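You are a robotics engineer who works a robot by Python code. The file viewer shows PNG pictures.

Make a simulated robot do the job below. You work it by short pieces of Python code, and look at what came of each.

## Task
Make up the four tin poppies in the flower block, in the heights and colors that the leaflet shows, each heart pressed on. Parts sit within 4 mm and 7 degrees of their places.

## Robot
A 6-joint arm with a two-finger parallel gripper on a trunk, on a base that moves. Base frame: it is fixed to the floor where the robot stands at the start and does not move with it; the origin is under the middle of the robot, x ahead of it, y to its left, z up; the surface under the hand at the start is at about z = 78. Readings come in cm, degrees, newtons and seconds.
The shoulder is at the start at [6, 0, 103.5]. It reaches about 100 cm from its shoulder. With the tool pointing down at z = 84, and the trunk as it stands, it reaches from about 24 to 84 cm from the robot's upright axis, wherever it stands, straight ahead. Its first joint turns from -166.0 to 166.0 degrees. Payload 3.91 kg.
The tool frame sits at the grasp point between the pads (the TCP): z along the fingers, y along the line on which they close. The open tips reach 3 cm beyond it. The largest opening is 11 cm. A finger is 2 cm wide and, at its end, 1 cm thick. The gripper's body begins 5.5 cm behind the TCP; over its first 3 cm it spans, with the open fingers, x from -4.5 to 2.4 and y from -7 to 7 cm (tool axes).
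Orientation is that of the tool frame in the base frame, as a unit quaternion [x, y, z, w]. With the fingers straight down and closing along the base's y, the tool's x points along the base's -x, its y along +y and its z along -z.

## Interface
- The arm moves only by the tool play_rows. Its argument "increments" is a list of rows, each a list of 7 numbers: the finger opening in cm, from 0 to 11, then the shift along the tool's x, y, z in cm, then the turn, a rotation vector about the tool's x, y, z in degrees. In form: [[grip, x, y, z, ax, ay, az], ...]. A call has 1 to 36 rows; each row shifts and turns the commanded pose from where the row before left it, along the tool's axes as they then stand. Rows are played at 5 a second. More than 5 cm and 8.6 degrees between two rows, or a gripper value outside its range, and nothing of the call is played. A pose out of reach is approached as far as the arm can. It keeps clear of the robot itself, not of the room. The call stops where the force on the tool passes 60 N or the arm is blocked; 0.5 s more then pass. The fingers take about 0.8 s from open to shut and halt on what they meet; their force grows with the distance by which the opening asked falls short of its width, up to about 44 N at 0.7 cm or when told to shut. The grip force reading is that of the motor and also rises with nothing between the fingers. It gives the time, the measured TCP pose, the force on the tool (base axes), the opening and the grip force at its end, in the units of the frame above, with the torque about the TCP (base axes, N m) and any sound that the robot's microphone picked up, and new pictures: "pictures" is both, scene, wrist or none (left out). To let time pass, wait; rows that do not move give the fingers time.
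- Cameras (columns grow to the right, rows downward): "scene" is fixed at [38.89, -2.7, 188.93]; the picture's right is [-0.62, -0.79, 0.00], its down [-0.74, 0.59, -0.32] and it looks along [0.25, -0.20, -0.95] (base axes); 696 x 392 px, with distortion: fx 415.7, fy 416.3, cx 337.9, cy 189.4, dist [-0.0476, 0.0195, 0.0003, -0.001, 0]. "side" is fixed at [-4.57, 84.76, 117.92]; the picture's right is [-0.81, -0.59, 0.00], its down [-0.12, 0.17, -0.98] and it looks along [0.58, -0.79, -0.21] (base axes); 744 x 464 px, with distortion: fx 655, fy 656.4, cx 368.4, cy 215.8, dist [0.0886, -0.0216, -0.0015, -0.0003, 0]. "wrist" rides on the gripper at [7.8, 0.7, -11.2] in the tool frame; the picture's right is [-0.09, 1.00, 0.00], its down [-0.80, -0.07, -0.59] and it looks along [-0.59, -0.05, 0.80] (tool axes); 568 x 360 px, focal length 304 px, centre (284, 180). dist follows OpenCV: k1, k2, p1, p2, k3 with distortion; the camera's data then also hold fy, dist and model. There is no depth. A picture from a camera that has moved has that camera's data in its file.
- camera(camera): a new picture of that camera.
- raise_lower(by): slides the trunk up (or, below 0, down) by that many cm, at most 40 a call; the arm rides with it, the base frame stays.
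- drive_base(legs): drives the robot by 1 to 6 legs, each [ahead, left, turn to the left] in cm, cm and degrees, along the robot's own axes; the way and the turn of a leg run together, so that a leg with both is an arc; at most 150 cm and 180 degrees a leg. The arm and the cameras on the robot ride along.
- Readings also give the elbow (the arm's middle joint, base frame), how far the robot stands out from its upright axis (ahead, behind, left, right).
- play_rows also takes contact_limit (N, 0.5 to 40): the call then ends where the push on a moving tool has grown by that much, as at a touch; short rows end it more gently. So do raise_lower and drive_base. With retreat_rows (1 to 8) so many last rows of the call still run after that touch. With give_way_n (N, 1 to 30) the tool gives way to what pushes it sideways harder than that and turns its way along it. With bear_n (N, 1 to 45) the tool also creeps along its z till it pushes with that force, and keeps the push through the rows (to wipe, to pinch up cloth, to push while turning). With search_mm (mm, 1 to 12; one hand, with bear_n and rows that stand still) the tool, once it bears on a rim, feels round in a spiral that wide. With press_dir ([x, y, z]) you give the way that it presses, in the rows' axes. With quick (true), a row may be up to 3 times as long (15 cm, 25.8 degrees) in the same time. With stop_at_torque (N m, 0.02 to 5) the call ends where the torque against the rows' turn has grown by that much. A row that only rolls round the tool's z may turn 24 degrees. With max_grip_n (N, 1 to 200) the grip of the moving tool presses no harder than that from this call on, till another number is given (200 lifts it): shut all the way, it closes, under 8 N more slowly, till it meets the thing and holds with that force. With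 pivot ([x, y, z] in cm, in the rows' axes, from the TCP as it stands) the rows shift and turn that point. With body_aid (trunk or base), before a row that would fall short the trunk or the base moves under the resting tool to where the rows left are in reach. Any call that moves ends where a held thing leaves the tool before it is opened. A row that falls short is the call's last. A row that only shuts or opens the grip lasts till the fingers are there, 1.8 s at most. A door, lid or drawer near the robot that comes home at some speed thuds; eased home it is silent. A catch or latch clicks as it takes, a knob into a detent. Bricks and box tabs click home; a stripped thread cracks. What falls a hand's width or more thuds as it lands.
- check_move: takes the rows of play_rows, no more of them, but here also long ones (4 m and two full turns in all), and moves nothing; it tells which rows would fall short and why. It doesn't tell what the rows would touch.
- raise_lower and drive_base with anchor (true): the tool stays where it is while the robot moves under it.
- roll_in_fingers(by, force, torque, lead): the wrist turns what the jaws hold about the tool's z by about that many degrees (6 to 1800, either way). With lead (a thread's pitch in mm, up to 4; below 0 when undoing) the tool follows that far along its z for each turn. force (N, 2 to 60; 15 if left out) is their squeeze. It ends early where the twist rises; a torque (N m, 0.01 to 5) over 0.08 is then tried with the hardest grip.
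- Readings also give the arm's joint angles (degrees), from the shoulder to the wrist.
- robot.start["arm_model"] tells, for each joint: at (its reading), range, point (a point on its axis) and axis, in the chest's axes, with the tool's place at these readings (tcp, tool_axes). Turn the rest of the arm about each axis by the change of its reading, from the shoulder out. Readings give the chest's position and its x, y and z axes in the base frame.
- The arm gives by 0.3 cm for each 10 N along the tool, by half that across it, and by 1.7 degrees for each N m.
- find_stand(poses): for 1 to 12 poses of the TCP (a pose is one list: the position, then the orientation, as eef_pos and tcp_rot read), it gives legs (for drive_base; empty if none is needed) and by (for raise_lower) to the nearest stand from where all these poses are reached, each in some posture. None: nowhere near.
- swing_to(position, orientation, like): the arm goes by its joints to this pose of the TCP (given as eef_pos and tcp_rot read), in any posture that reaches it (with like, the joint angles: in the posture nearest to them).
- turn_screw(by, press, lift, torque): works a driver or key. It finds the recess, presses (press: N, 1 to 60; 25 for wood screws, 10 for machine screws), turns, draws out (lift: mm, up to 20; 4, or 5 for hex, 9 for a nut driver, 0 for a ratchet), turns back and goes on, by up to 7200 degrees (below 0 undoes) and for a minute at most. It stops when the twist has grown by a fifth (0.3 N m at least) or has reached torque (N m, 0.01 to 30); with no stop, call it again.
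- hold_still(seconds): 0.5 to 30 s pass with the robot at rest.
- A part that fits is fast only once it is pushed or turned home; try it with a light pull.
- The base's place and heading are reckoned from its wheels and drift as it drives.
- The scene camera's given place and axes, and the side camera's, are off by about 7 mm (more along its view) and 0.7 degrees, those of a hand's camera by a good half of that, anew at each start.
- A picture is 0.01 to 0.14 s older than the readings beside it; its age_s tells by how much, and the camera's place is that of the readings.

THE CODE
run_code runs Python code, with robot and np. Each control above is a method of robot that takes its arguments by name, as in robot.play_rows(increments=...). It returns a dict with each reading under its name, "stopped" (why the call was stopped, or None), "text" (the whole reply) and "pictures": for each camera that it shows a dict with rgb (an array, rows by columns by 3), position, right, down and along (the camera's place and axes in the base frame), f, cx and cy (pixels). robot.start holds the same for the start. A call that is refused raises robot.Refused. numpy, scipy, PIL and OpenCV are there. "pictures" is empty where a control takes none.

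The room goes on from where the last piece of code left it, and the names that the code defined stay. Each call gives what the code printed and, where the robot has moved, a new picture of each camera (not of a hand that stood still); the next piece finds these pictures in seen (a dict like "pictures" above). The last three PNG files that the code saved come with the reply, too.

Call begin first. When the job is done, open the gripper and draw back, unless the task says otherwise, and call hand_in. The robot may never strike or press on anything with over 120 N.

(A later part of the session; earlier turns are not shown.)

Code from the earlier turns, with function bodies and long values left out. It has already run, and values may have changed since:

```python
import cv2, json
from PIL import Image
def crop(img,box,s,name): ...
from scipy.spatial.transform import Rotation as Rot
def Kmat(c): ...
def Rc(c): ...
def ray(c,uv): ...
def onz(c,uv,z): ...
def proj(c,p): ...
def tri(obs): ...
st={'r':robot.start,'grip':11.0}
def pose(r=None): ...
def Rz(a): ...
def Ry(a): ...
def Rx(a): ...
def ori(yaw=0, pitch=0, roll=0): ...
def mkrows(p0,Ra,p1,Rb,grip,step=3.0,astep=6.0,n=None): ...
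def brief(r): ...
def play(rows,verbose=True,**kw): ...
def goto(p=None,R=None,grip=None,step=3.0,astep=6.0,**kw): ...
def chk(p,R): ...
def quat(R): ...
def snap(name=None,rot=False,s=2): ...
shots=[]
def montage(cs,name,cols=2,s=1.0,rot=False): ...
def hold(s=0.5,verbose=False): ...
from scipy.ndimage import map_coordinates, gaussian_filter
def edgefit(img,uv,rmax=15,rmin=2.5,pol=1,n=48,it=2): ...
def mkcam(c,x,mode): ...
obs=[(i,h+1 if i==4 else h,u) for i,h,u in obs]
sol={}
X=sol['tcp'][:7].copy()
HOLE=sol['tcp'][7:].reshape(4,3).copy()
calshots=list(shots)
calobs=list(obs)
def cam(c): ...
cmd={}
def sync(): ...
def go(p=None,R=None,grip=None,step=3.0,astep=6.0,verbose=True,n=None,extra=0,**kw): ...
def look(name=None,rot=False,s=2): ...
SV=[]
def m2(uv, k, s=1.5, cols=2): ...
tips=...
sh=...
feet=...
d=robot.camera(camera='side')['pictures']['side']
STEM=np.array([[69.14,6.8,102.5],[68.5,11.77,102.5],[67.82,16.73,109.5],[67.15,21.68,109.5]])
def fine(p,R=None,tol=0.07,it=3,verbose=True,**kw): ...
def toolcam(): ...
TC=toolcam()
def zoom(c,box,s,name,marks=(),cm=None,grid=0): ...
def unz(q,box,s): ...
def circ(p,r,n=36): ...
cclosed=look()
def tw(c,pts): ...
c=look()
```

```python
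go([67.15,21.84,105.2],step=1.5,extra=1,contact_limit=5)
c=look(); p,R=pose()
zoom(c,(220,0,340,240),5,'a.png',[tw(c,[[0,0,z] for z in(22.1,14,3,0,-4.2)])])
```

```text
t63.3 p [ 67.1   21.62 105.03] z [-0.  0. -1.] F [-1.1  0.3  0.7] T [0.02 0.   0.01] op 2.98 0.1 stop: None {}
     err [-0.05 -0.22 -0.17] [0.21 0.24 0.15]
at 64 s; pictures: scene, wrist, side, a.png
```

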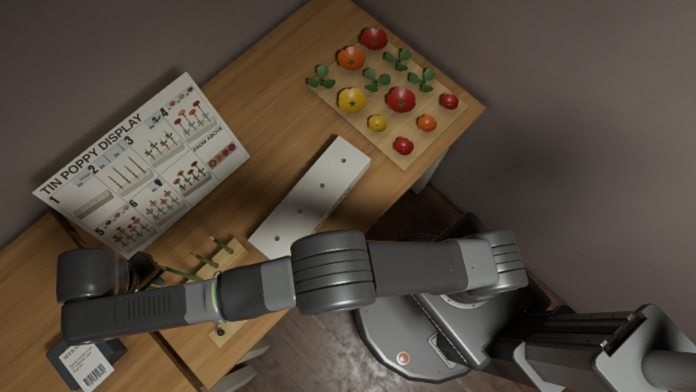

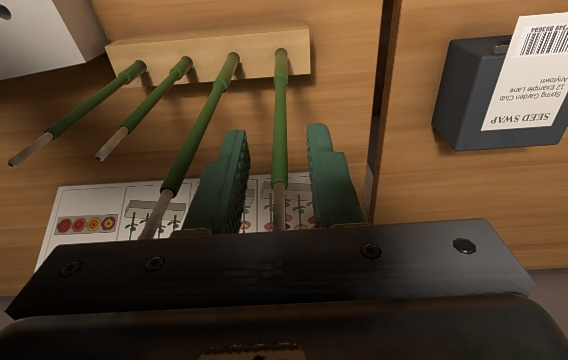

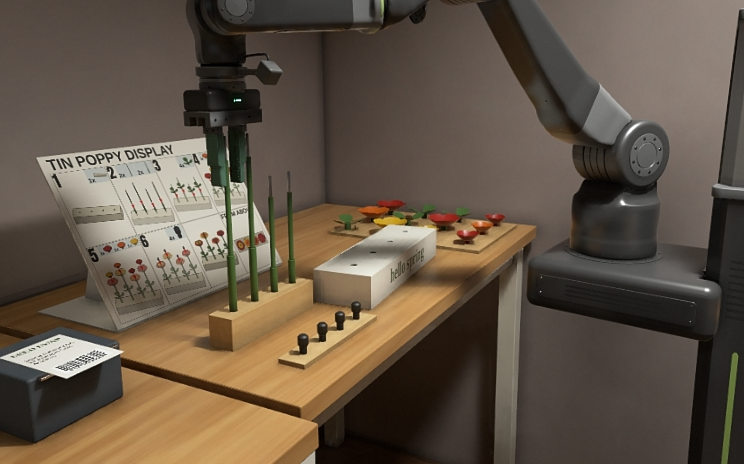

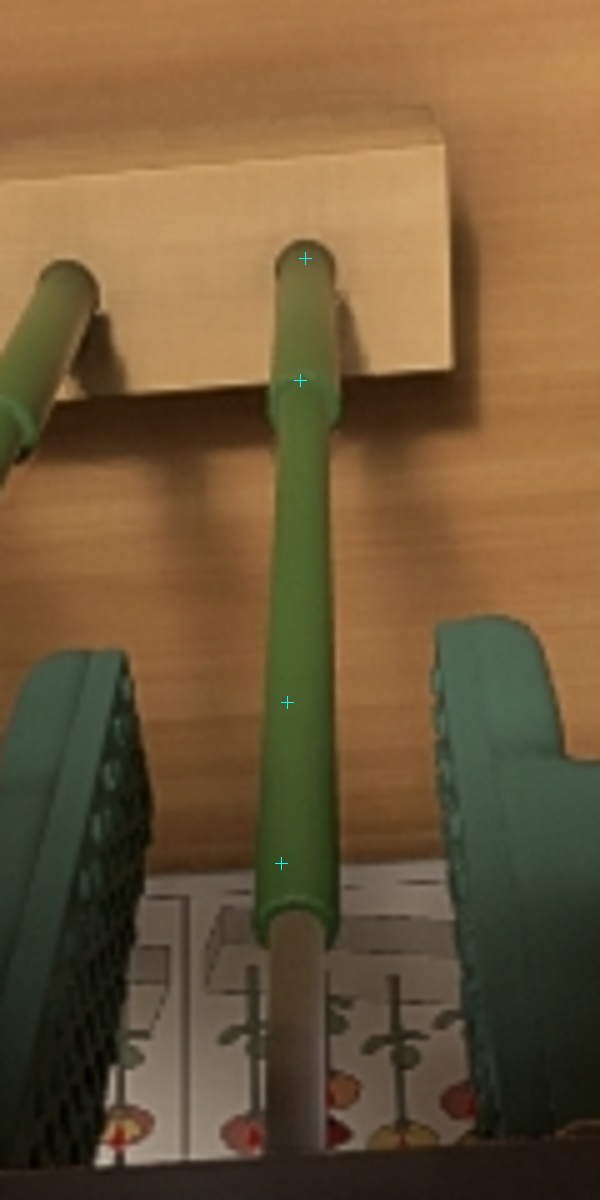

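```python
def green(img):
    a=img.astype(float); return (a[...,1]-a[...,0])/(a.sum(2)+30)*300
def rodcol(c,rows,u0,w=14):
    g=gaussian_filter(green(c['rgb']),(1.5,0.7)); out=[]
    for v in rows:
        us=np.arange(u0-w,u0+w,0.05); val=map_coordinates(g,[us*0+v,us],order=3); gr=np.gradient(val)
        a=us[np.argmax(gr[us<u0])]; b=us[us>u0][np.argmin(gr[us>u0])]; out.append(((a+b)/2,b-a))
    return np.array(out)
def onplane(c,uv,axis,val):
    o,v=ray(c,uv); return o+v*(val-o[axis])/v[axis]
def step(d,rv=(0,0,0),extra=0,**kw):
    return go(cmd['p']+np.array(d,float),Rot.from_rotvec(rv,degrees=True).as_matrix()@cmd['R'],verbose=False,extra=extra,**kw)
def stemy(c):
    rc=rodcol(c,[110,160],280); return [onplane(TC,(rc[i,0],v),0,0)[1].round(3) for i,v in enumerate([110,160])],rc[:,1]
print(stemy(c),pose()[0])
ey=Rz(8)[:,1]
for d in [0.05,0.05,0.05,0.1,0.1,-0.05,-0.05,-0.1,-0.1,0.1]:
    step(ey*d); c=look(); print(d,stemy(c),pose()[0],cmd['p'],st['r']['joint angles'])
```

```text
([np.float64(0.085), np.float64(0.13)], array([10.1, 14.7])) [ 67.09  21.63 105.04]
0.05 ([np.float64(0.003), np.float64(0.037)], array([10.15, 14.55])) [ 67.1   21.64 105.16] [ 67.14  21.89 105.2 ] [-61.7, 54.7, 0.0, 37.9, 0.3, 87.2, 53.6]
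0.05 ([np.float64(-0.037), np.float64(0.005)], array([10.1 , 14.25])) [ 67.12  21.67 105.16] [ 67.14  21.94 105.2 ] [-61.7, 54.7, 0.0, 37.8, 0.3, 87.3, 53.6]
0.05 ([np.float64(-0.069), np.float64(-0.041)], array([10.2 , 14.05])) [ 66.97  21.93 105.03] [ 67.13  21.99 105.2 ] [-61.7, 54.9, 0.0, 37.7, 0.3, 87.3, 53.6]
0.1 ([np.float64(-0.233), np.float64(-0.156)], array([10.75, 14.  ])) [ 67.07  21.79 105.09] [ 67.12  22.09 105.2 ] [-61.8, 55.1, 0.0, 37.2, 0.3, 87.5, 53.7]
0.1 ([np.float64(-0.268), np.float64(-0.156)], array([12.65, 14.  ])) [ 67.15  21.95 105.11] [ 67.1   22.19 105.2 ] [-61.8, 55.2, 0.0, 36.9, 0.3, 87.6, 53.7]
-0.05 ([np.float64(-0.27), np.float64(-0.156)], array([12.6, 14. ])) [ 67.15  21.94 105.11] [ 67.11  22.14 105.2 ] [-61.8, 55.2, 0.0, 36.9, 0.3, 87.6, 53.7]
-0.05 ([np.float64(-0.224), np.float64(-0.156)], array([10.5, 14. ])) [ 67.03  21.85 105.07] [ 67.12  22.09 105.2 ] [-61.7, 55.1, 0.0, 37.2, 0.3, 87.5, 53.6]
-0.1 ([np.float64(-0.186), np.float64(-0.138)], array([10.1 , 14.25])) [ 66.98  21.8  105.07] [ 67.13  21.99 105.2 ] [-61.7, 55.0, 0.0, 37.4, 0.3, 87.4, 53.6]
-0.1 ([np.float64(-0.068), np.float64(-0.033)], array([10.35, 14.25])) [ 67.19  21.77 105.06] [ 67.14  21.89 105.2 ] [-61.7, 54.9, 0.0, 37.6, 0.3, 87.3, 53.5]
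0.1 ([np.float64(-0.15), np.float64(-0.107)], array([10.5, 14.7])) [ 67.09  21.77 105.14] [ 67.13  21.99 105.2 ] [-61.7, 55.0, 0.0, 37.4, 0.3, 87.4, 53.6]
at 73 s; pictures: scene, wrist, side
```

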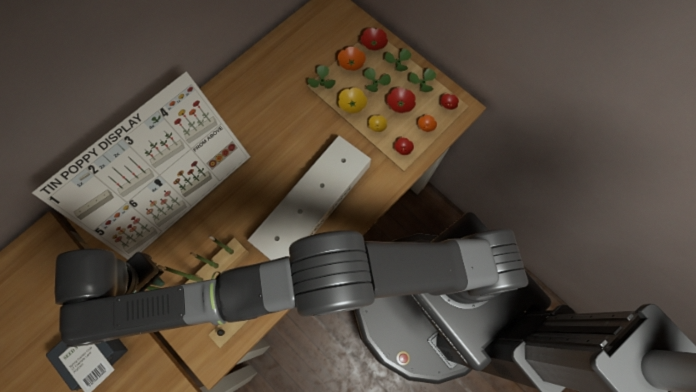

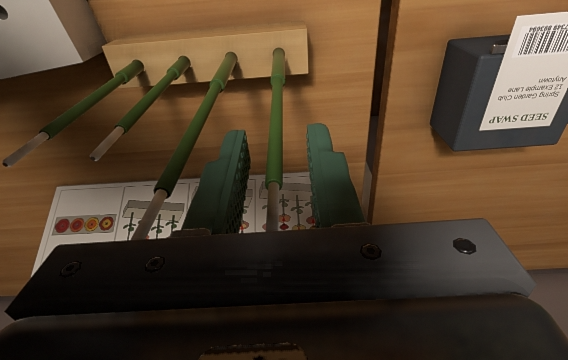

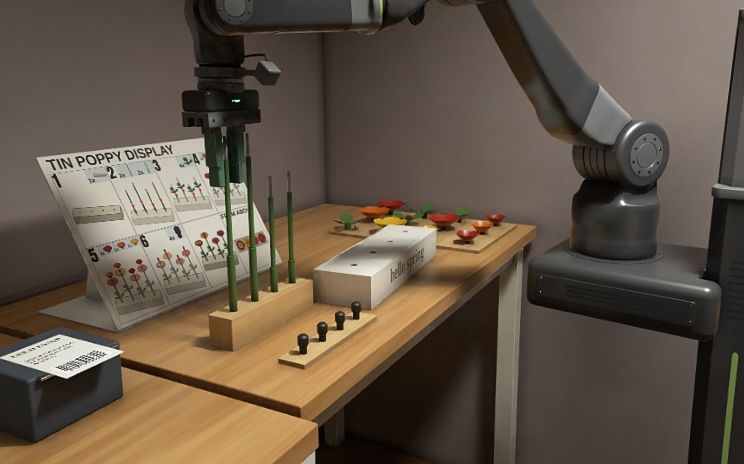

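```python
step(ey*-0.17); c=look(); print(stemy(c))
go(grip=0,extra=2,max_grip_n=30); hold(0.6,True)
r=go(cmd['p']+[0,0,1.5],step=0.5,contact_limit=8)
if not r['stopped']: r=go(cmd['p']+[0,0,5.0],step=1,contact_limit=8)
c=look(); zoom(c,(220,0,340,160),6,'a.png',[tw(c,[[0,0,z] for z in(26,14,3)])])
d=robot.camera(camera='side')['pictures']['side']; crop(d['rgb'],(200,220,320,340),7,'b.png')
```

```text
([np.float64(0.01), np.float64(0.048)], array([10.05, 14.5 ]))
t76.4 p [ 67.06  21.78 105.07] z [-0.01 -0.   -1.  ] F [ 0.5 -0.6 -0.9] T [ 0.02  0.07 -0.03] op 0.66 35.9 stop: None {}
     err [-0.09 -0.04 -0.13] [-0.02  0.34  0.15]
t77.0 p [ 67.06  21.77 105.07] z [-0.01 -0.   -1.  ] F [-0.3 -0.6  0.2] T [-0.02  0.02 -0.01] op 0.66 36.0 stop: None {}
t78.1 p [ 67.11  21.67 106.64] z [-0.01 -0.   -1.  ] F [ 0.2 -0.1 -1.1] T [ 0.08  0.02 -0.03] op 0.66 36.2 stop: None {}
     err [-0.04 -0.15 -0.06] [-0.02  0.34  0.15]
t80.4 p [ 67.29  21.65 111.67] z [-0.01 -0.   -1.  ] F [-0.1 -0.2 -1.3] T [-0.05  0.01  0.01] op 0.66 36.3 stop: None {}
     err [ 0.14 -0.17 -0.03] [-0.02  0.34  0.15]
at 81 s; pictures: scene, wrist, side, a.png, b.png
```

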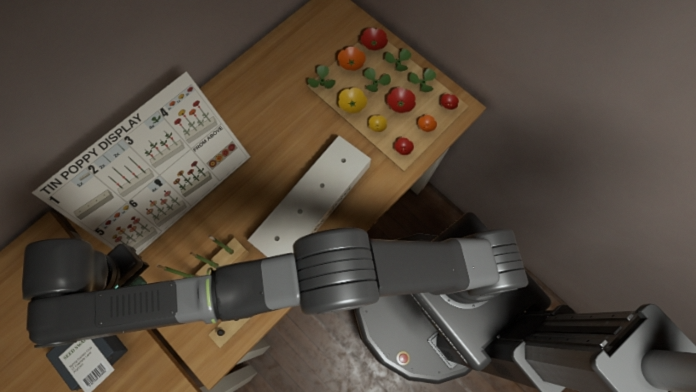

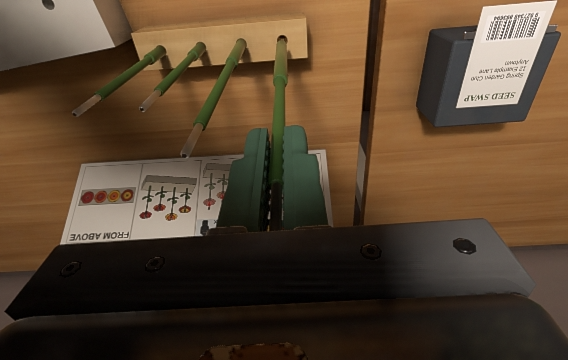

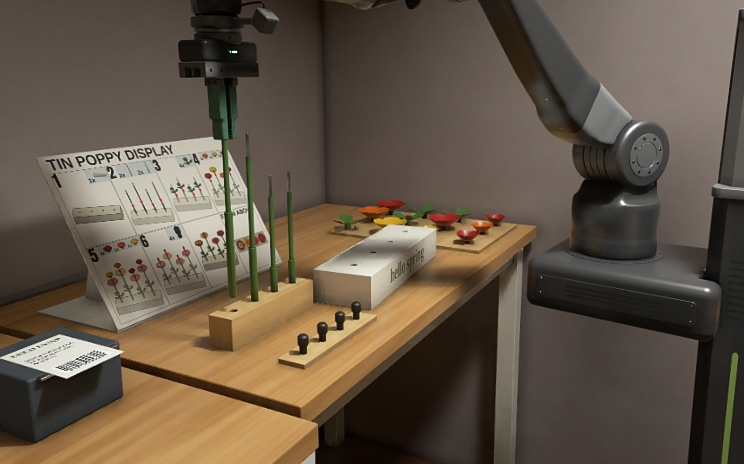

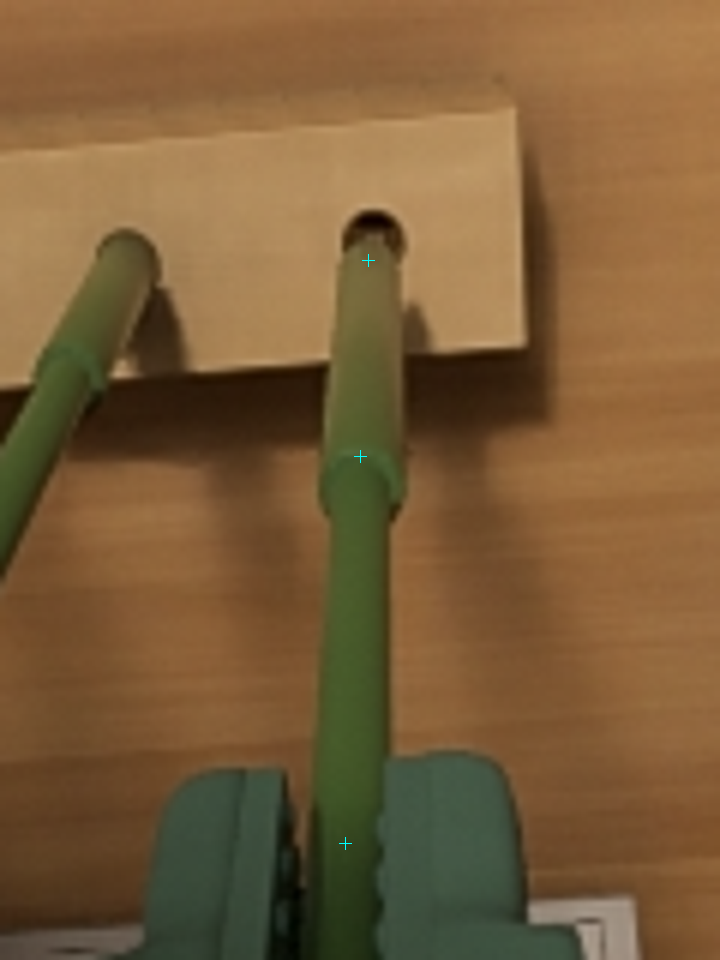

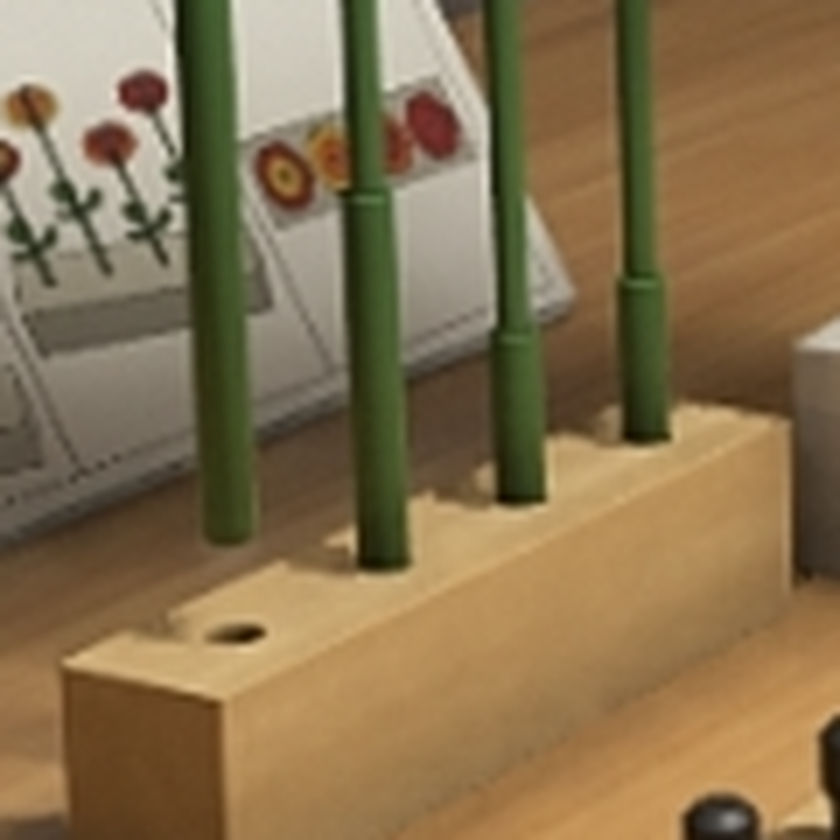

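```python
go([66.9,21.8,116]); go([60,20,116],verbose=False); go([60,-5,116],ori(14,0,0),verbose=False)
go([*HOLE[3][:2],116]); go([*HOLE[3][:2],113.4],extra=1)
c=look(); zoom(c,(250,10,320,90),12,'a.png',[circ(HOLE[3],0.65),tw(c,circ([0,0,26.2],0.58))])
d=robot.camera(camera='side')['pictures']['side']; crop(d['rgb'],(370,190,440,250),12,'b.png')
```

```text
t81.8 p [ 66.84  21.75 115.94] z [-0.  0. -1.] F [-0.1  0.1 -0.5] T [-0.02 -0.02  0.  ] op 0.66 36.7 stop: None {}
     err [-0.06 -0.05 -0.06] [0.1  0.24 0.15]
t87.9 p [ 71.31 -30.83 115.9 ] z [-0.01  0.   -1.  ] F [ 0.4 -0.8 -0.9] T [-0.01  0.    0.02] op 0.66 36.0 stop: None {}
     err [ 0.27 -0.3  -0.1 ] [0.07 0.36 0.01]
t88.6 p [ 71.17 -30.64 113.13] z [-0.01  0.   -1.  ] F [-0.2 -1.1 -0.9] T [-0.03 -0.02  0.01] op 0.66 35.6 stop: None {}
     err [ 0.13 -0.11 -0.27] [0.07 0.36 0.01]
at 89 s; pictures: scene, wrist, side, a.png, b.png
```

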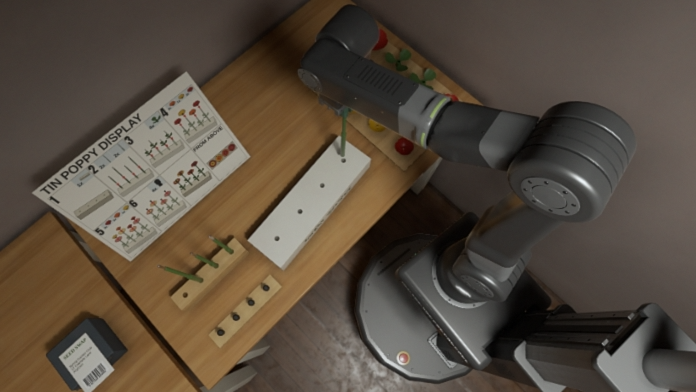

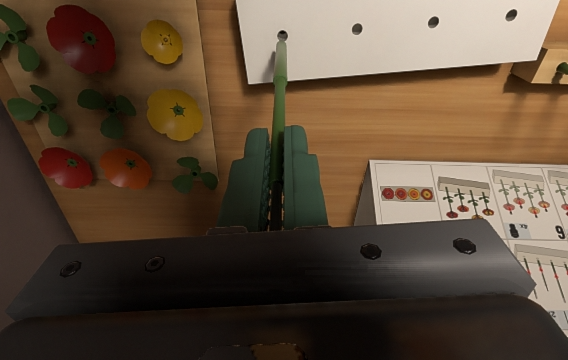

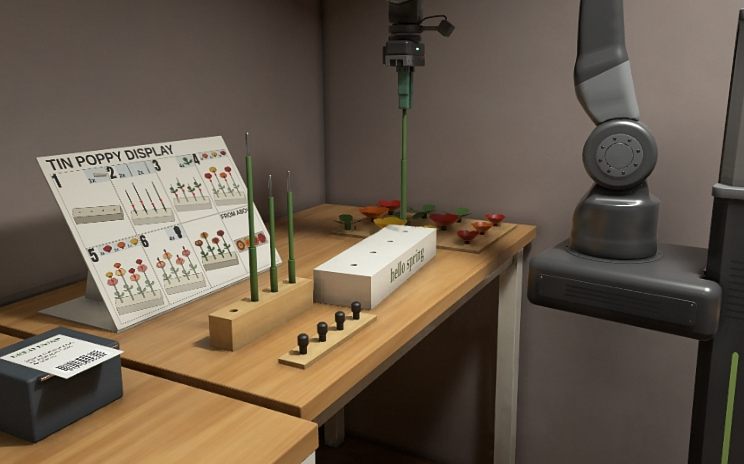

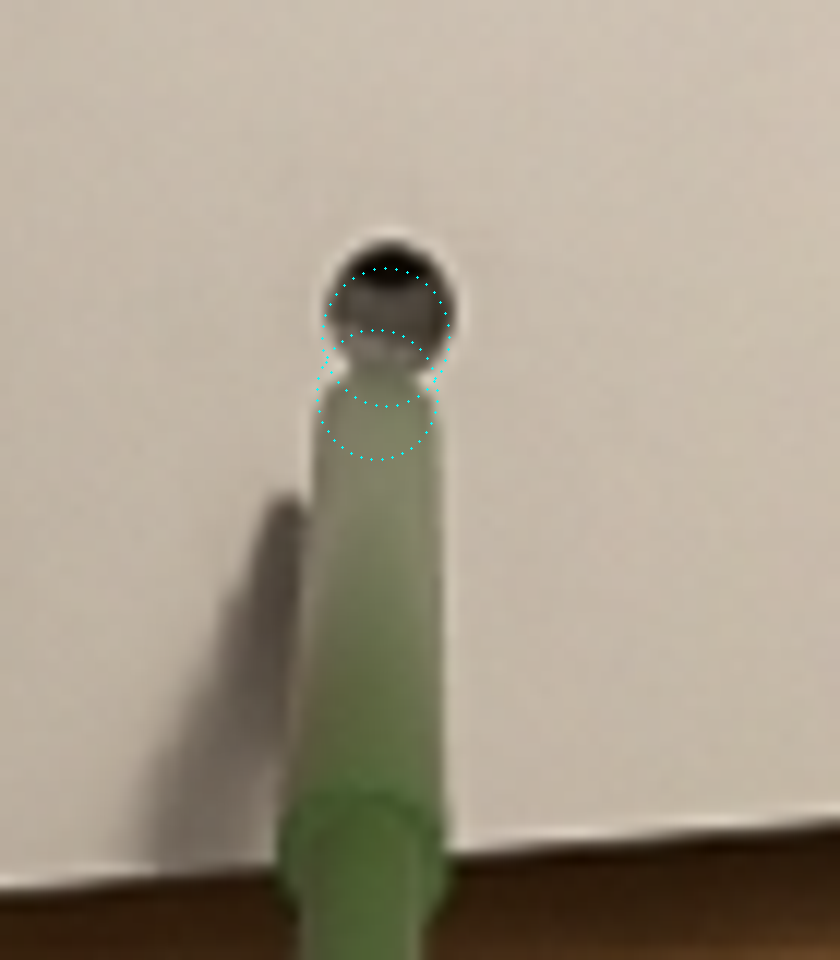

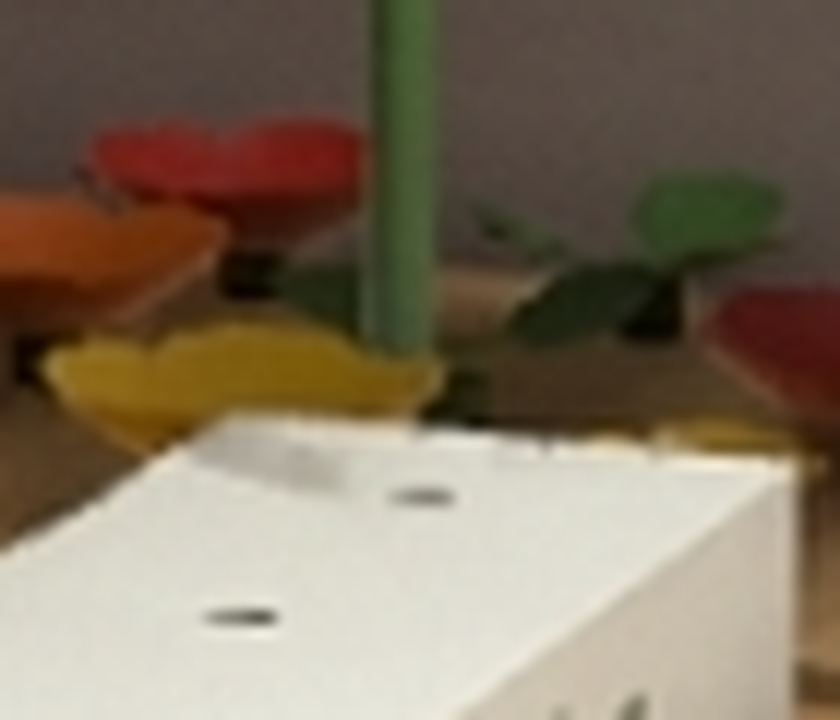

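```python
def hole_world(c,uv): return onz(cam(c),uv,84.2)
box=(250,10,320,90)
Ft=onplane(TC,unz((378,422),box,12),2,26.2); print(Ft)
hw=hole_world(c,unz((391,311),box,12)); fw=tw(c,Ft); print(hw,fw,hw-fw)
step([*(hw-fw)[:2],-2.1],extra=1)
c=look(); zoom(c,box,12,'a.png',[tw(c,circ(Ft,0.58))])
d=robot.camera(camera='side')['pictures']['side']; crop(d['rgb'],(370,190,440,250),12,'b.png'); print(pose()[0])
```

```text
[-0.24 -0.01 26.2 ]
[ 70.77 -30.52  84.2 ] [ 71.27 -30.56  86.94] [-0.49  0.04 -2.74]
[ 70.6  -30.64 111.15]
at 90 s; pictures: scene, wrist, side, a.png, b.png
```

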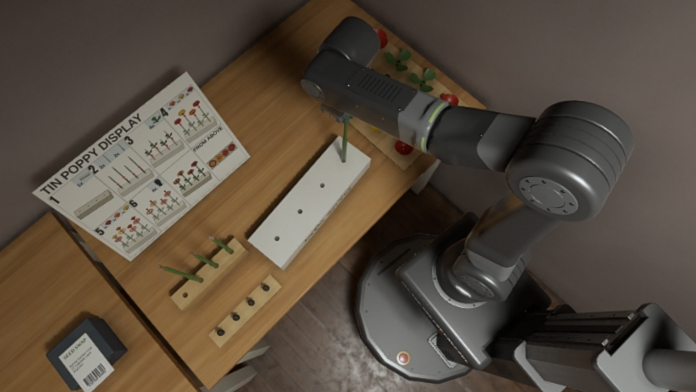

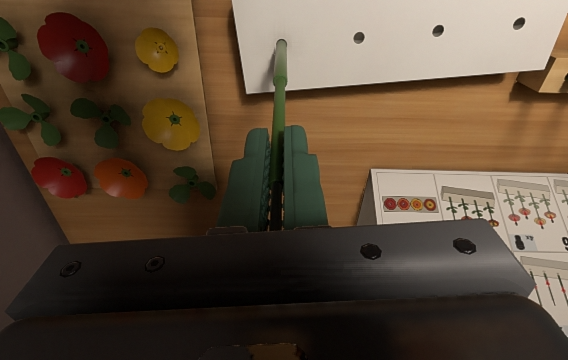

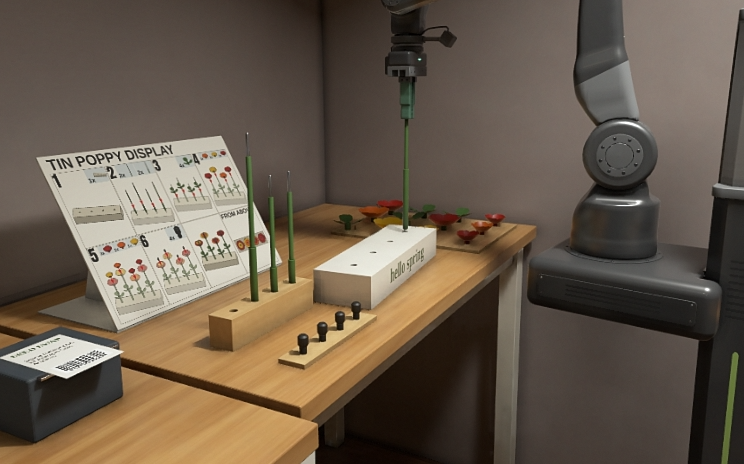

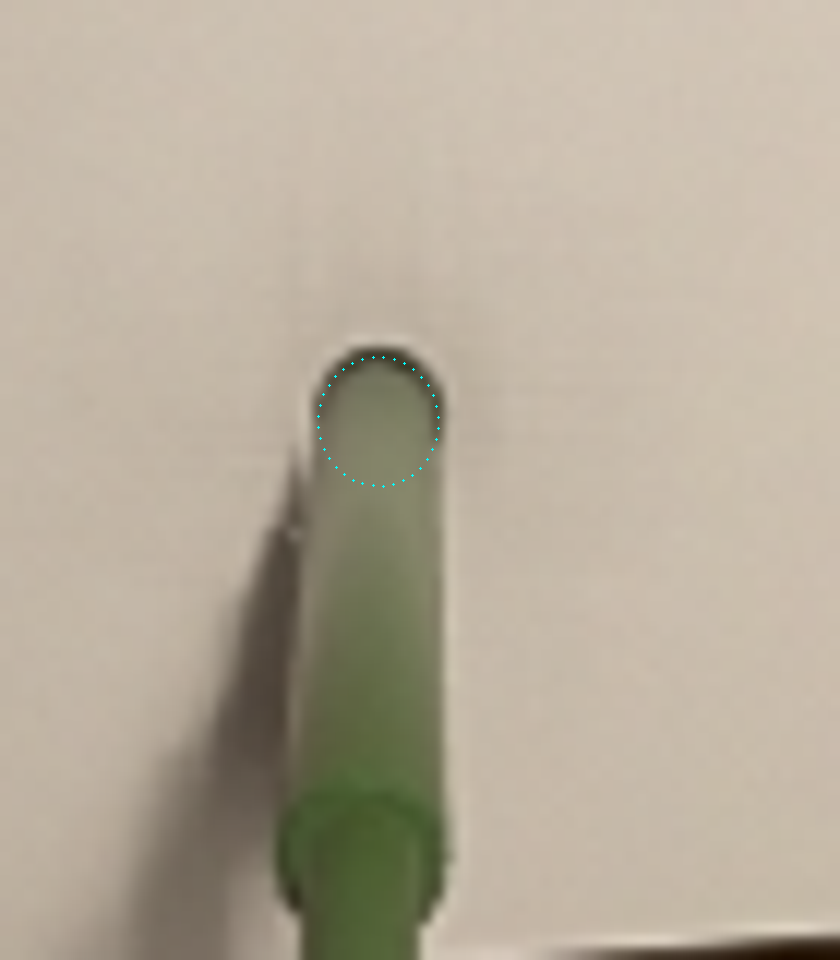

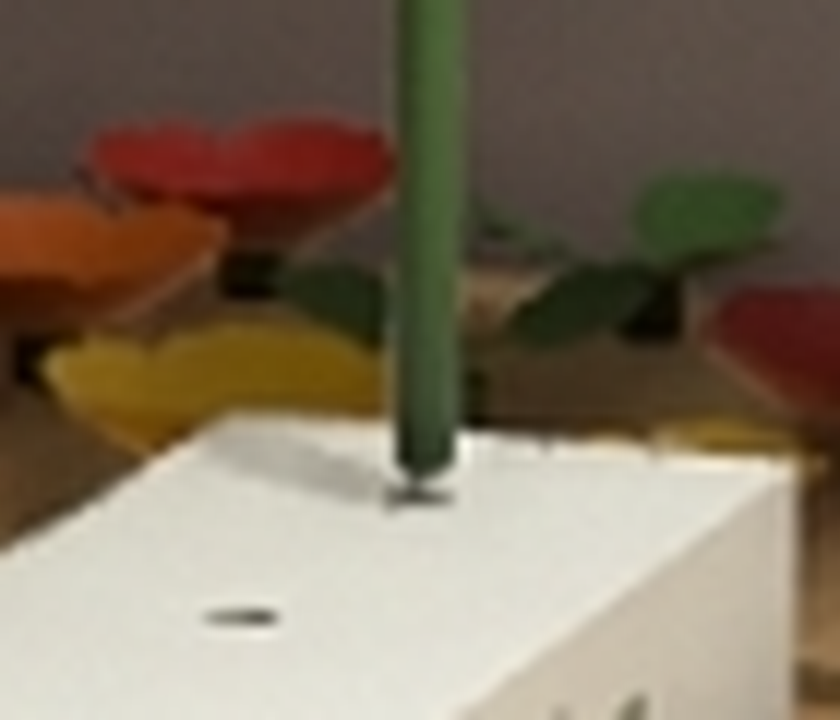

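```python
step([0.06,0.02,0])
r=go(cmd['p']+[0,0,-2.0],step=0.2,contact_limit=4)
hold(0.6,True)
if not r['stopped']:
    r=go(cmd['p']+[0,0,-4.5],step=0.25,contact_limit=5); hold(0.6,True)
print(r['text'])
```

```text
t93.4 p [ 70.61 -30.58 109.04] z [-0.01  0.   -1.  ] F [-0.5  1.   0.8] T [-0.02  0.03 -0.02] op 0.66 36.1 stop: None {}
     err [-0.   -0.1  -0.26] [0.07 0.36 0.01]
t94.0 p [ 70.65 -30.58 109.02] z [-0.01  0.   -1.  ] F [ 0.6 -0.1 -1.5] T [-0.04 -0.02  0.  ] op 0.66 35.7 stop: None {}
t97.3 p [ 70.65 -30.57 106.21] z [-0.01  0.   -1.  ] F [ 0.4 -0.9 -0.8] T [-0.07 -0.02 -0.03] op 0.66 36.2 stop: stopped in row 14: the force on the tool changed by as much as was asked; the commanded pose now lies on the row's line, as far along as the tool got {}
     err [ 0.04 -0.09  1.41] [0.07 0.36 0.01]
t97.9 p [ 70.66 -30.57 106.23] z [-0.01  0.   -1.  ] F [ 0.4 -0.2 -1.5] T [-0.02  0.    0.02] op 0.66 35.5 stop: None {}
t: 97.3
eef_pos: [70.65, -30.57, 106.21]
tcp_rot: [-0.122, 0.993, 0.001, -0.003]
force: [0.4, -0.9, -0.8]
torque: [-0.07, -0.02, -0.03]
opening: 0.66
gripper_force: 36.2
joint angles: [-15.4, 20.4, 0.0, 92.8, 0.3, 66.9, 1.4]
elbow: [39.19, -32.56, 145.46]
joints allow a turn about the tool's z of: [170.0, -170.0]
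trunk travel left (down, up): [-45.0, 9.0]
robot x, y, heading: [22.8, -35.29, 0.1]
stands out: [52.4, 28.0, 28.0, 28.0]
chest position: [23.07, -35.42, 103.48]
chest axes: [[1.0, -0.0005, -0.0007], [0.0005, 1.0, -0.0002], [0.0007, 0.0002, 1.0]]
stopped in row 14: the force on the tool changed by as much as was asked; the commanded pose now lies on the row's line, as far along as the tool got
at 98 s; pictures: scene, wrist, side
```

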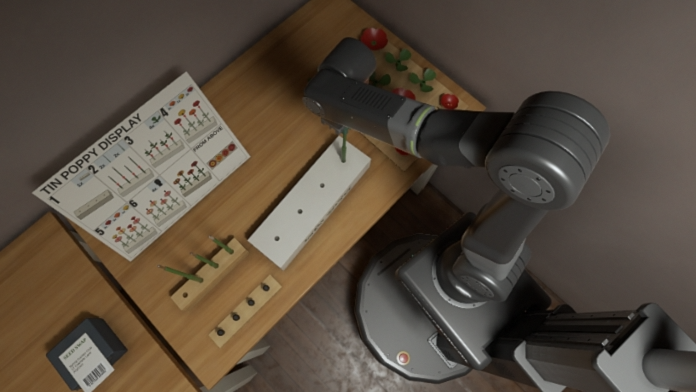

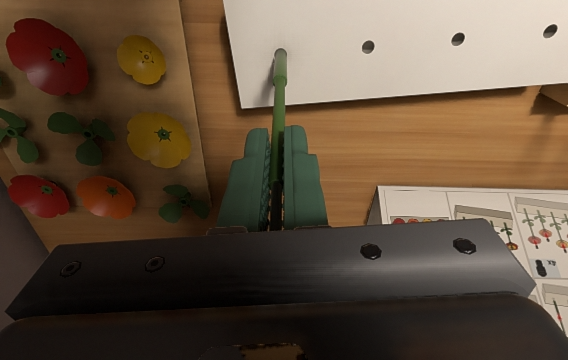

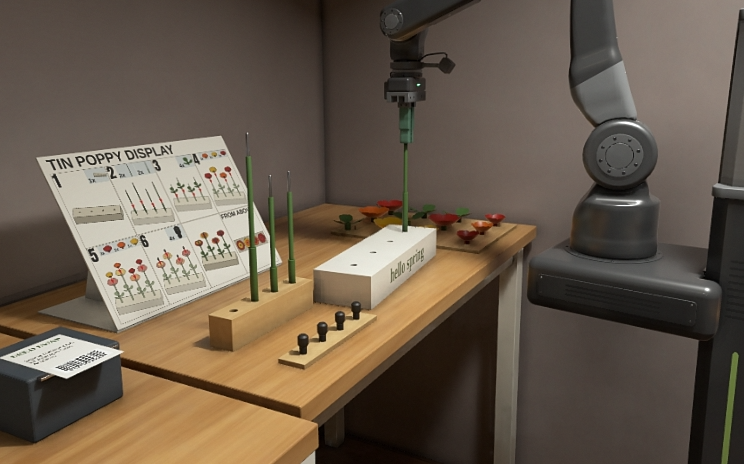

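```python
r=go(cmd['p']+[0,0,-0.8],step=0.08,contact_limit=10); hold(0.6,True)
r=play([[0,0,0,0,0,0,0]]*8,bear_n=10); print(r['text']); sync()
```

```text
t99.8 p [ 70.66 -30.62 106.2 ] z [-0.  0. -1.] F [0.7 0.3 1.1] T [ 0.   -0.07 -0.04] op 0.66 36.1 stop: stopped in row 7: the force on the tool changed by as much as was asked; the commanded pose now lies on the row's line, as far along as the tool got {}
     err [ 0.01 -0.05  0.79] [ 0.13 -0.1  -0.  ]
t100.4 p [ 70.66 -30.62 106.2 ] z [-0.  0. -1.] F [ 0.2 -0.5  1. ] T [ 0.   -0.02 -0.01] op 0.66 35.8 stop: None {}
t102.2 p [ 70.62 -30.56 106.19] z [-0.  0. -1.] F [-0.6  0.1  8.6] T [-0.02  0.    0.03] op 0.66 35.6 stop: None {}
t: 102.2
eef_pos: [70.62, -30.56, 106.19]
tcp_rot: [-0.121, 0.993, 0.001, 0.0]
force: [-0.6, 0.1, 8.6]
mean force: [-0.18, -0.06, 8.17]
torque: [-0.02, 0.0, 0.03]
opening: 0.66
gripper_force: 35.6
joint angles: [-15.5, 20.4, 0.0, 93.0, 0.2, 66.7, 1.5]
elbow: [38.6, -32.46, 145.19]
joints allow a turn about the tool's z of: [170.0, -170.0]
trunk travel left (down, up): [-45.0, 9.0]
robot x, y, heading: [22.8, -35.29, 0.1]
stands out: [52.4, 28.0, 28.0, 28.0]
chest position: [23.02, -35.42, 103.49]
chest axes: [[1.0, -0.0005, -0.0002], [0.0005, 1.0, -0.0002], [0.0002, 0.0002, 1.0]]
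at 102 s; pictures: scene, wrist, side
```

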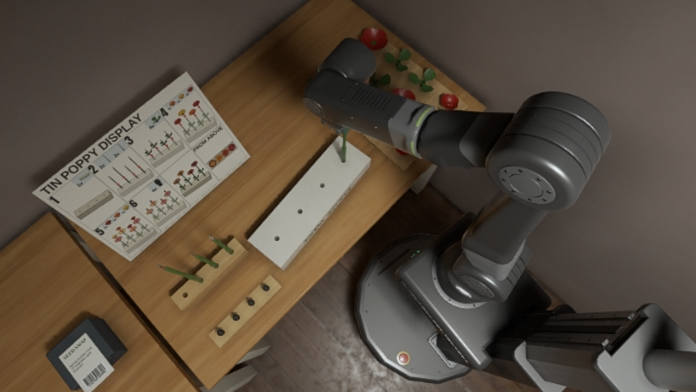

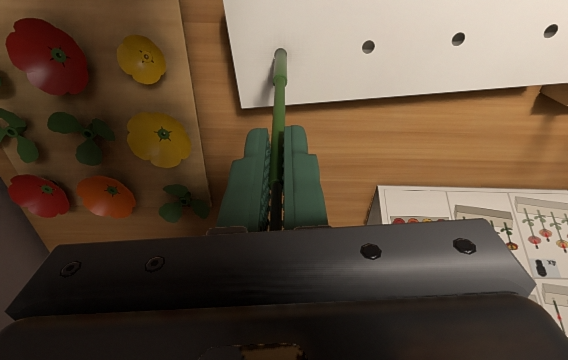

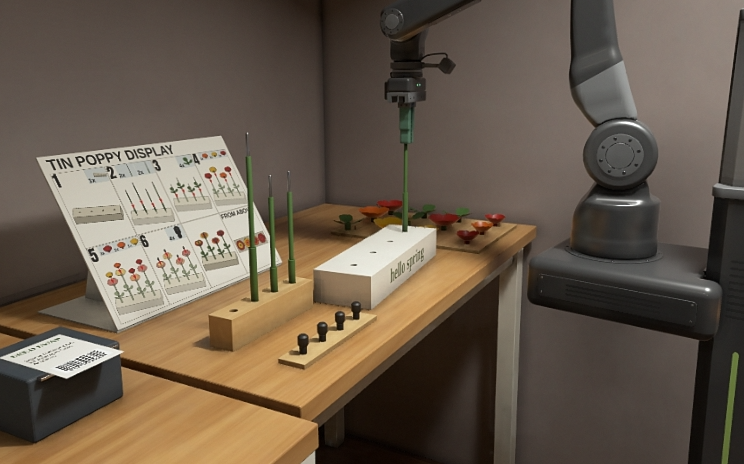

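```python
def go(p=None,R=None,grip=None,step=3.0,astep=6.0,verbose=True,n=None,extra=0,gain=0.3,**kw):
    p0,Ra=cmd['p'],cmd['R']
    p=p0 if p is None else np.array(p,float); R=Ra if R is None else R
    g=st['grip'] if grip is None else grip
    r=play(mkrows(p0,Ra,p,R,g,step,astep,n)+[[g,0,0,0,0,0,0]]*extra,verbose=False,**kw)
    cmd['p'],cmd['R']=p.copy(),R.copy()
    pm,Rm=pose(); e=pm-p; er=Rot.from_matrix(Rm@R.T).as_rotvec(degrees=True)
    if r['stopped']:
        cmd['p']=pm
        if np.linalg.norm(er)>1.0: cmd['R']=Rm
    else:
        if np.linalg.norm(e)>1.0 or np.linalg.norm(er)>2: print('!! large error',e,er); sync(); verbose=True
        else:
            if np.linalg.norm(p-p0)>2: cmd['p']=p+gain*e
            if Rot.from_matrix(R@Ra.T).magnitude()>0.03: cmd['R']=Rot.from_rotvec(gain*er,degrees=True).as_matrix()@R
    if verbose or r['stopped']:
        print('t%.0f'%r['t'],'p',pm,'err',e,er,'F',np.array(r['force']),'op',r['opening'],r['gripper_force'],(r['stopped'] or '')[:70],[l for l in r['text'].split('\n') if 'sound' in l or 'heard' in l or 'microphone' in l] or '')
    return r
def up(dz,**kw): return go(cmd['p']+[0,0,dz],**kw)
up(0.24); cmd['p']=pose()[0]
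go(grip=3,extra=2); up(10,step=1.5)
c=look('a.png'); cA=c
go([62,-5,117],ori(8,0,0),verbose=False)
go([*STEM[2][:2],115],ori(8,0,0)); go([*STEM[2][:2],113.5],ori(8,0,0))
def tipfind(c,pred,rad=7):
    # bright specular dot on the pin's round end
    u=proj(cam(c),pred); g=gaussian_filter(c['rgb'].astype(float).min(2),0.8); x0,y0=int(round(u[0]))-rad,int(round(u[1]))-rad
    w=g[y0:y0+2*rad+1,x0:x0+2*rad+1]; k=np.unravel_index(w.argmax(),w.shape); m=np.clip(w-0.75*w.max(),0,None); yy,xx=np.mgrid[:w.shape[0],:w.shape[1]]
    m=m*((yy-k[0])**2+(xx-k[1])**2<9); return np.array([x0+(m*xx).sum()/m.sum(),y0+(m*yy).sum()/m.sum()])
c=look(); u=tipfind(c,STEM[2]); print(u,onz(cam(c),u,109.45)-c['tp'])
zoom(c,(240,90,320,160),10,'b.png',[STEM[2],u])
```

```text
t103 p [ 70.61 -30.53 106.2 ] err [-0.01  0.03 -0.23] [-0.11 -0.01  0.  ] F [ 1.  -0.3  3.7] op 0.66 35.9  
t104 p [ 70.62 -30.53 106.18] err [ 0.01  0.   -0.02] [-0.03  0.23  0.  ] F [ 0.3 -0.3  0.2] op 2.99 0.1  
t106 p [ 70.65 -30.61 116.11] err [ 0.04 -0.08 -0.09] [0.1  0.13 0.  ] F [ 0.3  0.8 -0.4] op 2.99 0.1  
t112 p [ 67.82  16.35 114.79] err [ 0.   -0.38 -0.21] [0.1  0.24 0.15] F [ 0.3 -0.3  0.2] op 2.99 0.2  
t112 p [ 67.83  16.37 113.42] err [ 0.01 -0.36 -0.08] [0.21 0.24 0.15] F [0.8 0.1 0.8] op 2.99 0.0  
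[280.1  130.56] [-0.11  0.16 -3.95]
at 113 s; pictures: scene, wrist, side, a.png, b.png
```

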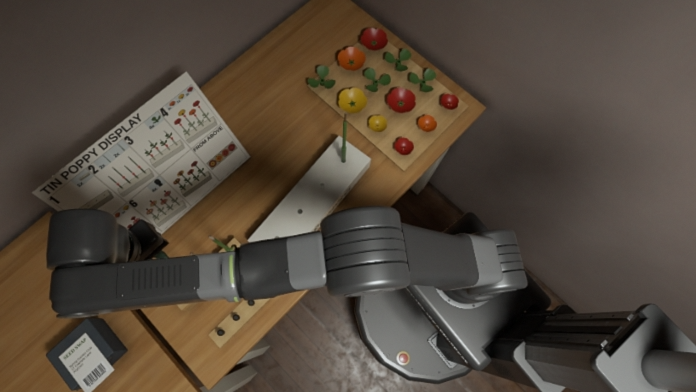

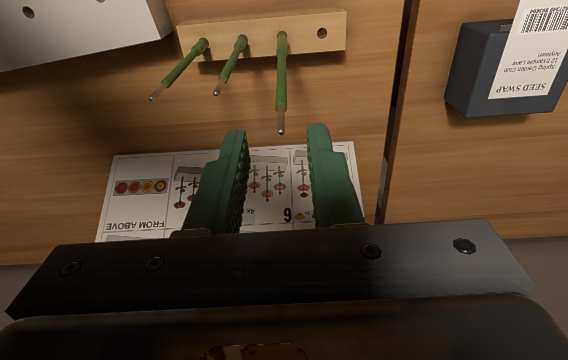

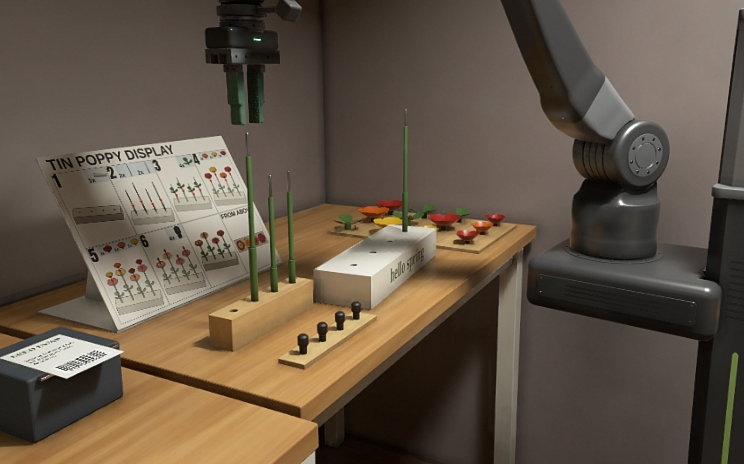

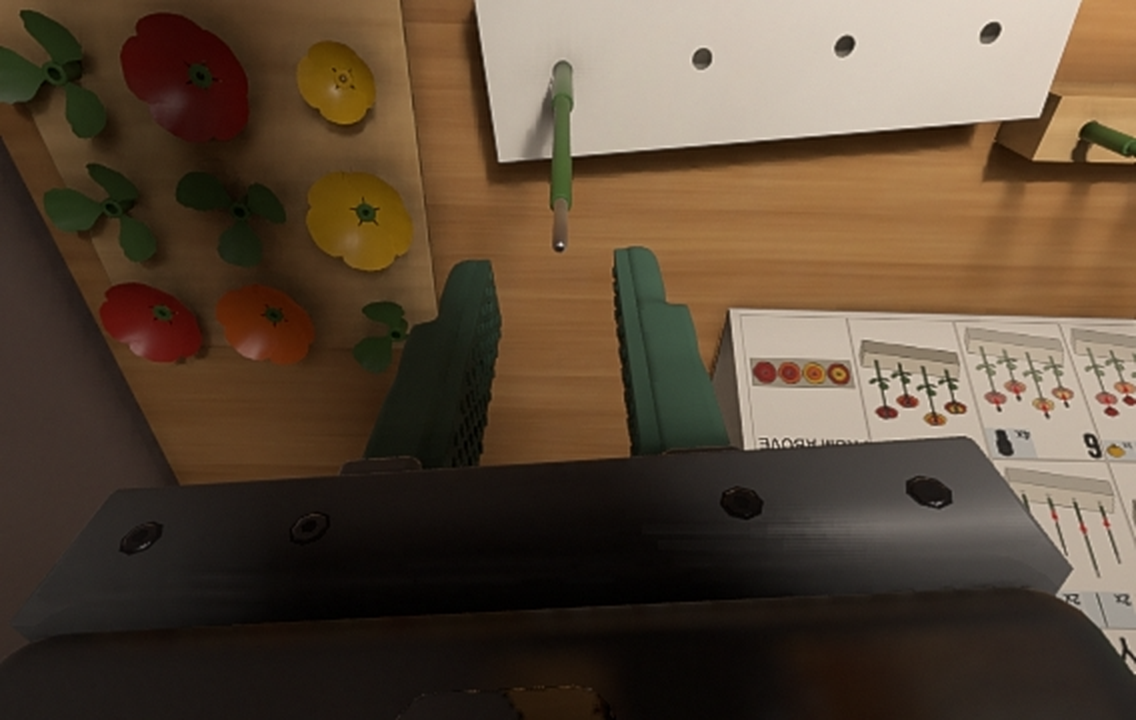

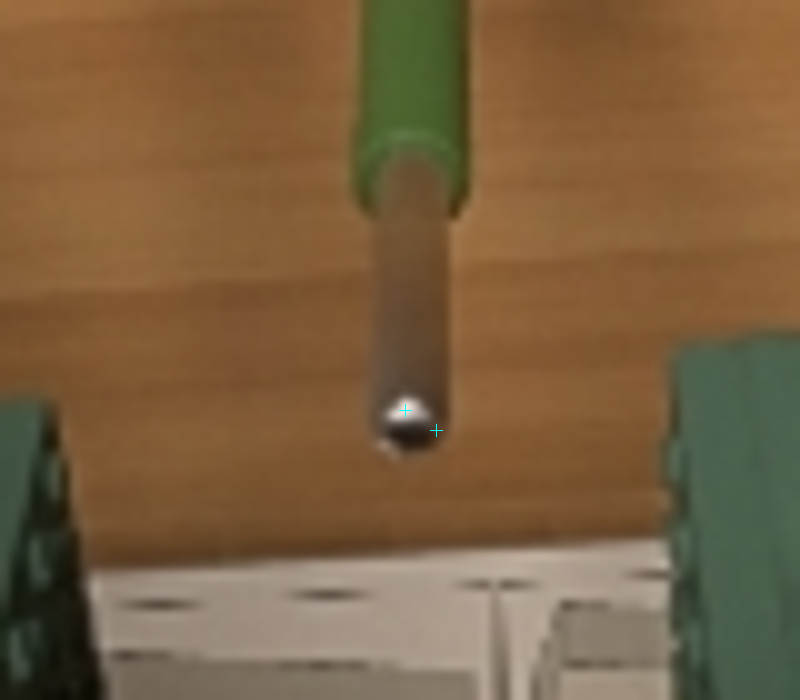

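```python
def grab_stem(ztip):
    c=look(); u=tipfind(c,[*c['tp'][:2],ztip-0.05],9); d=onz(cam(c),u+[0.4,0.8],ztip-0.15)-c['tp']; print('tip offset',d)
    r=step([d[0],d[1],ztip-4.4-pose()[0][2]],step=1.5,extra=1,contact_limit=5)
    assert not r['stopped']
    for i in range(3):
        c=look(); y=np.mean(stemy(c)[0][1:]); print('y',stemy(c))
        if abs(y)<0.06: break
        step(cmd['R'][:,1]*y)
    go(grip=0,extra=2,max_grip_n=30); hold(0.6); zg=pose()[0][2]
    r=up(1.5,step=0.5,contact_limit=8); assert not r['stopped']
    r=up(5.0,step=1,contact_limit=8); assert not r['stopped']
    return zg-78.9
L=grab_stem(109.5); print(L)
up(4.5,verbose=False); go([60,15,116],verbose=False); go([60,-5,116],ori(14,0,0),verbose=False)
go([*HOLE[1][:2],116],ori(14,0,0),verbose=False); go([*HOLE[1][:2],84.2+L+3.5],extra=1)
c=look(); zoom(c,box,12,'a.png',[circ(HOLE[1],0.65),tw(c,circ([0,0,L],0.58))])
```

```text
tip offset [-0.01  0.19 -4.05]
y ([np.float64(-0.224), np.float64(-0.156)], array([10.5, 14. ]))
y ([np.float64(-0.106), np.float64(-0.076)], array([ 9.95, 14.4 ]))
y ([np.float64(0.005), np.float64(0.022)], array([10.  , 14.15]))
t122 p [ 67.69  16.77 105.37] err [-0.09  0.04  0.22] [-0.14  0.34  0.26] F [ 0.8 -0.2  2.3] op 0.69 36.5  
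t124 p [ 67.73  16.73 106.69] err [-0.05  0.    0.04] [-0.15  0.45  0.15] F [-0.5  0.7 -0.3] op 0.69 36.6  
t126 p [ 67.72  16.6  111.63] err [-0.06 -0.13 -0.02] [-0.02  0.34  0.15] F [ 0.5 -0.8  0.4] op 0.69 36.3  
26.47
t132 p [ 66.48 -12.76 114.38] err [-0.12  0.11  0.21] [-0.36  0.07  0.25] F [-0.2  0.2 -0.5] op 0.69 36.6
at 132 s; pictures: scene, wrist, side, a.png
```

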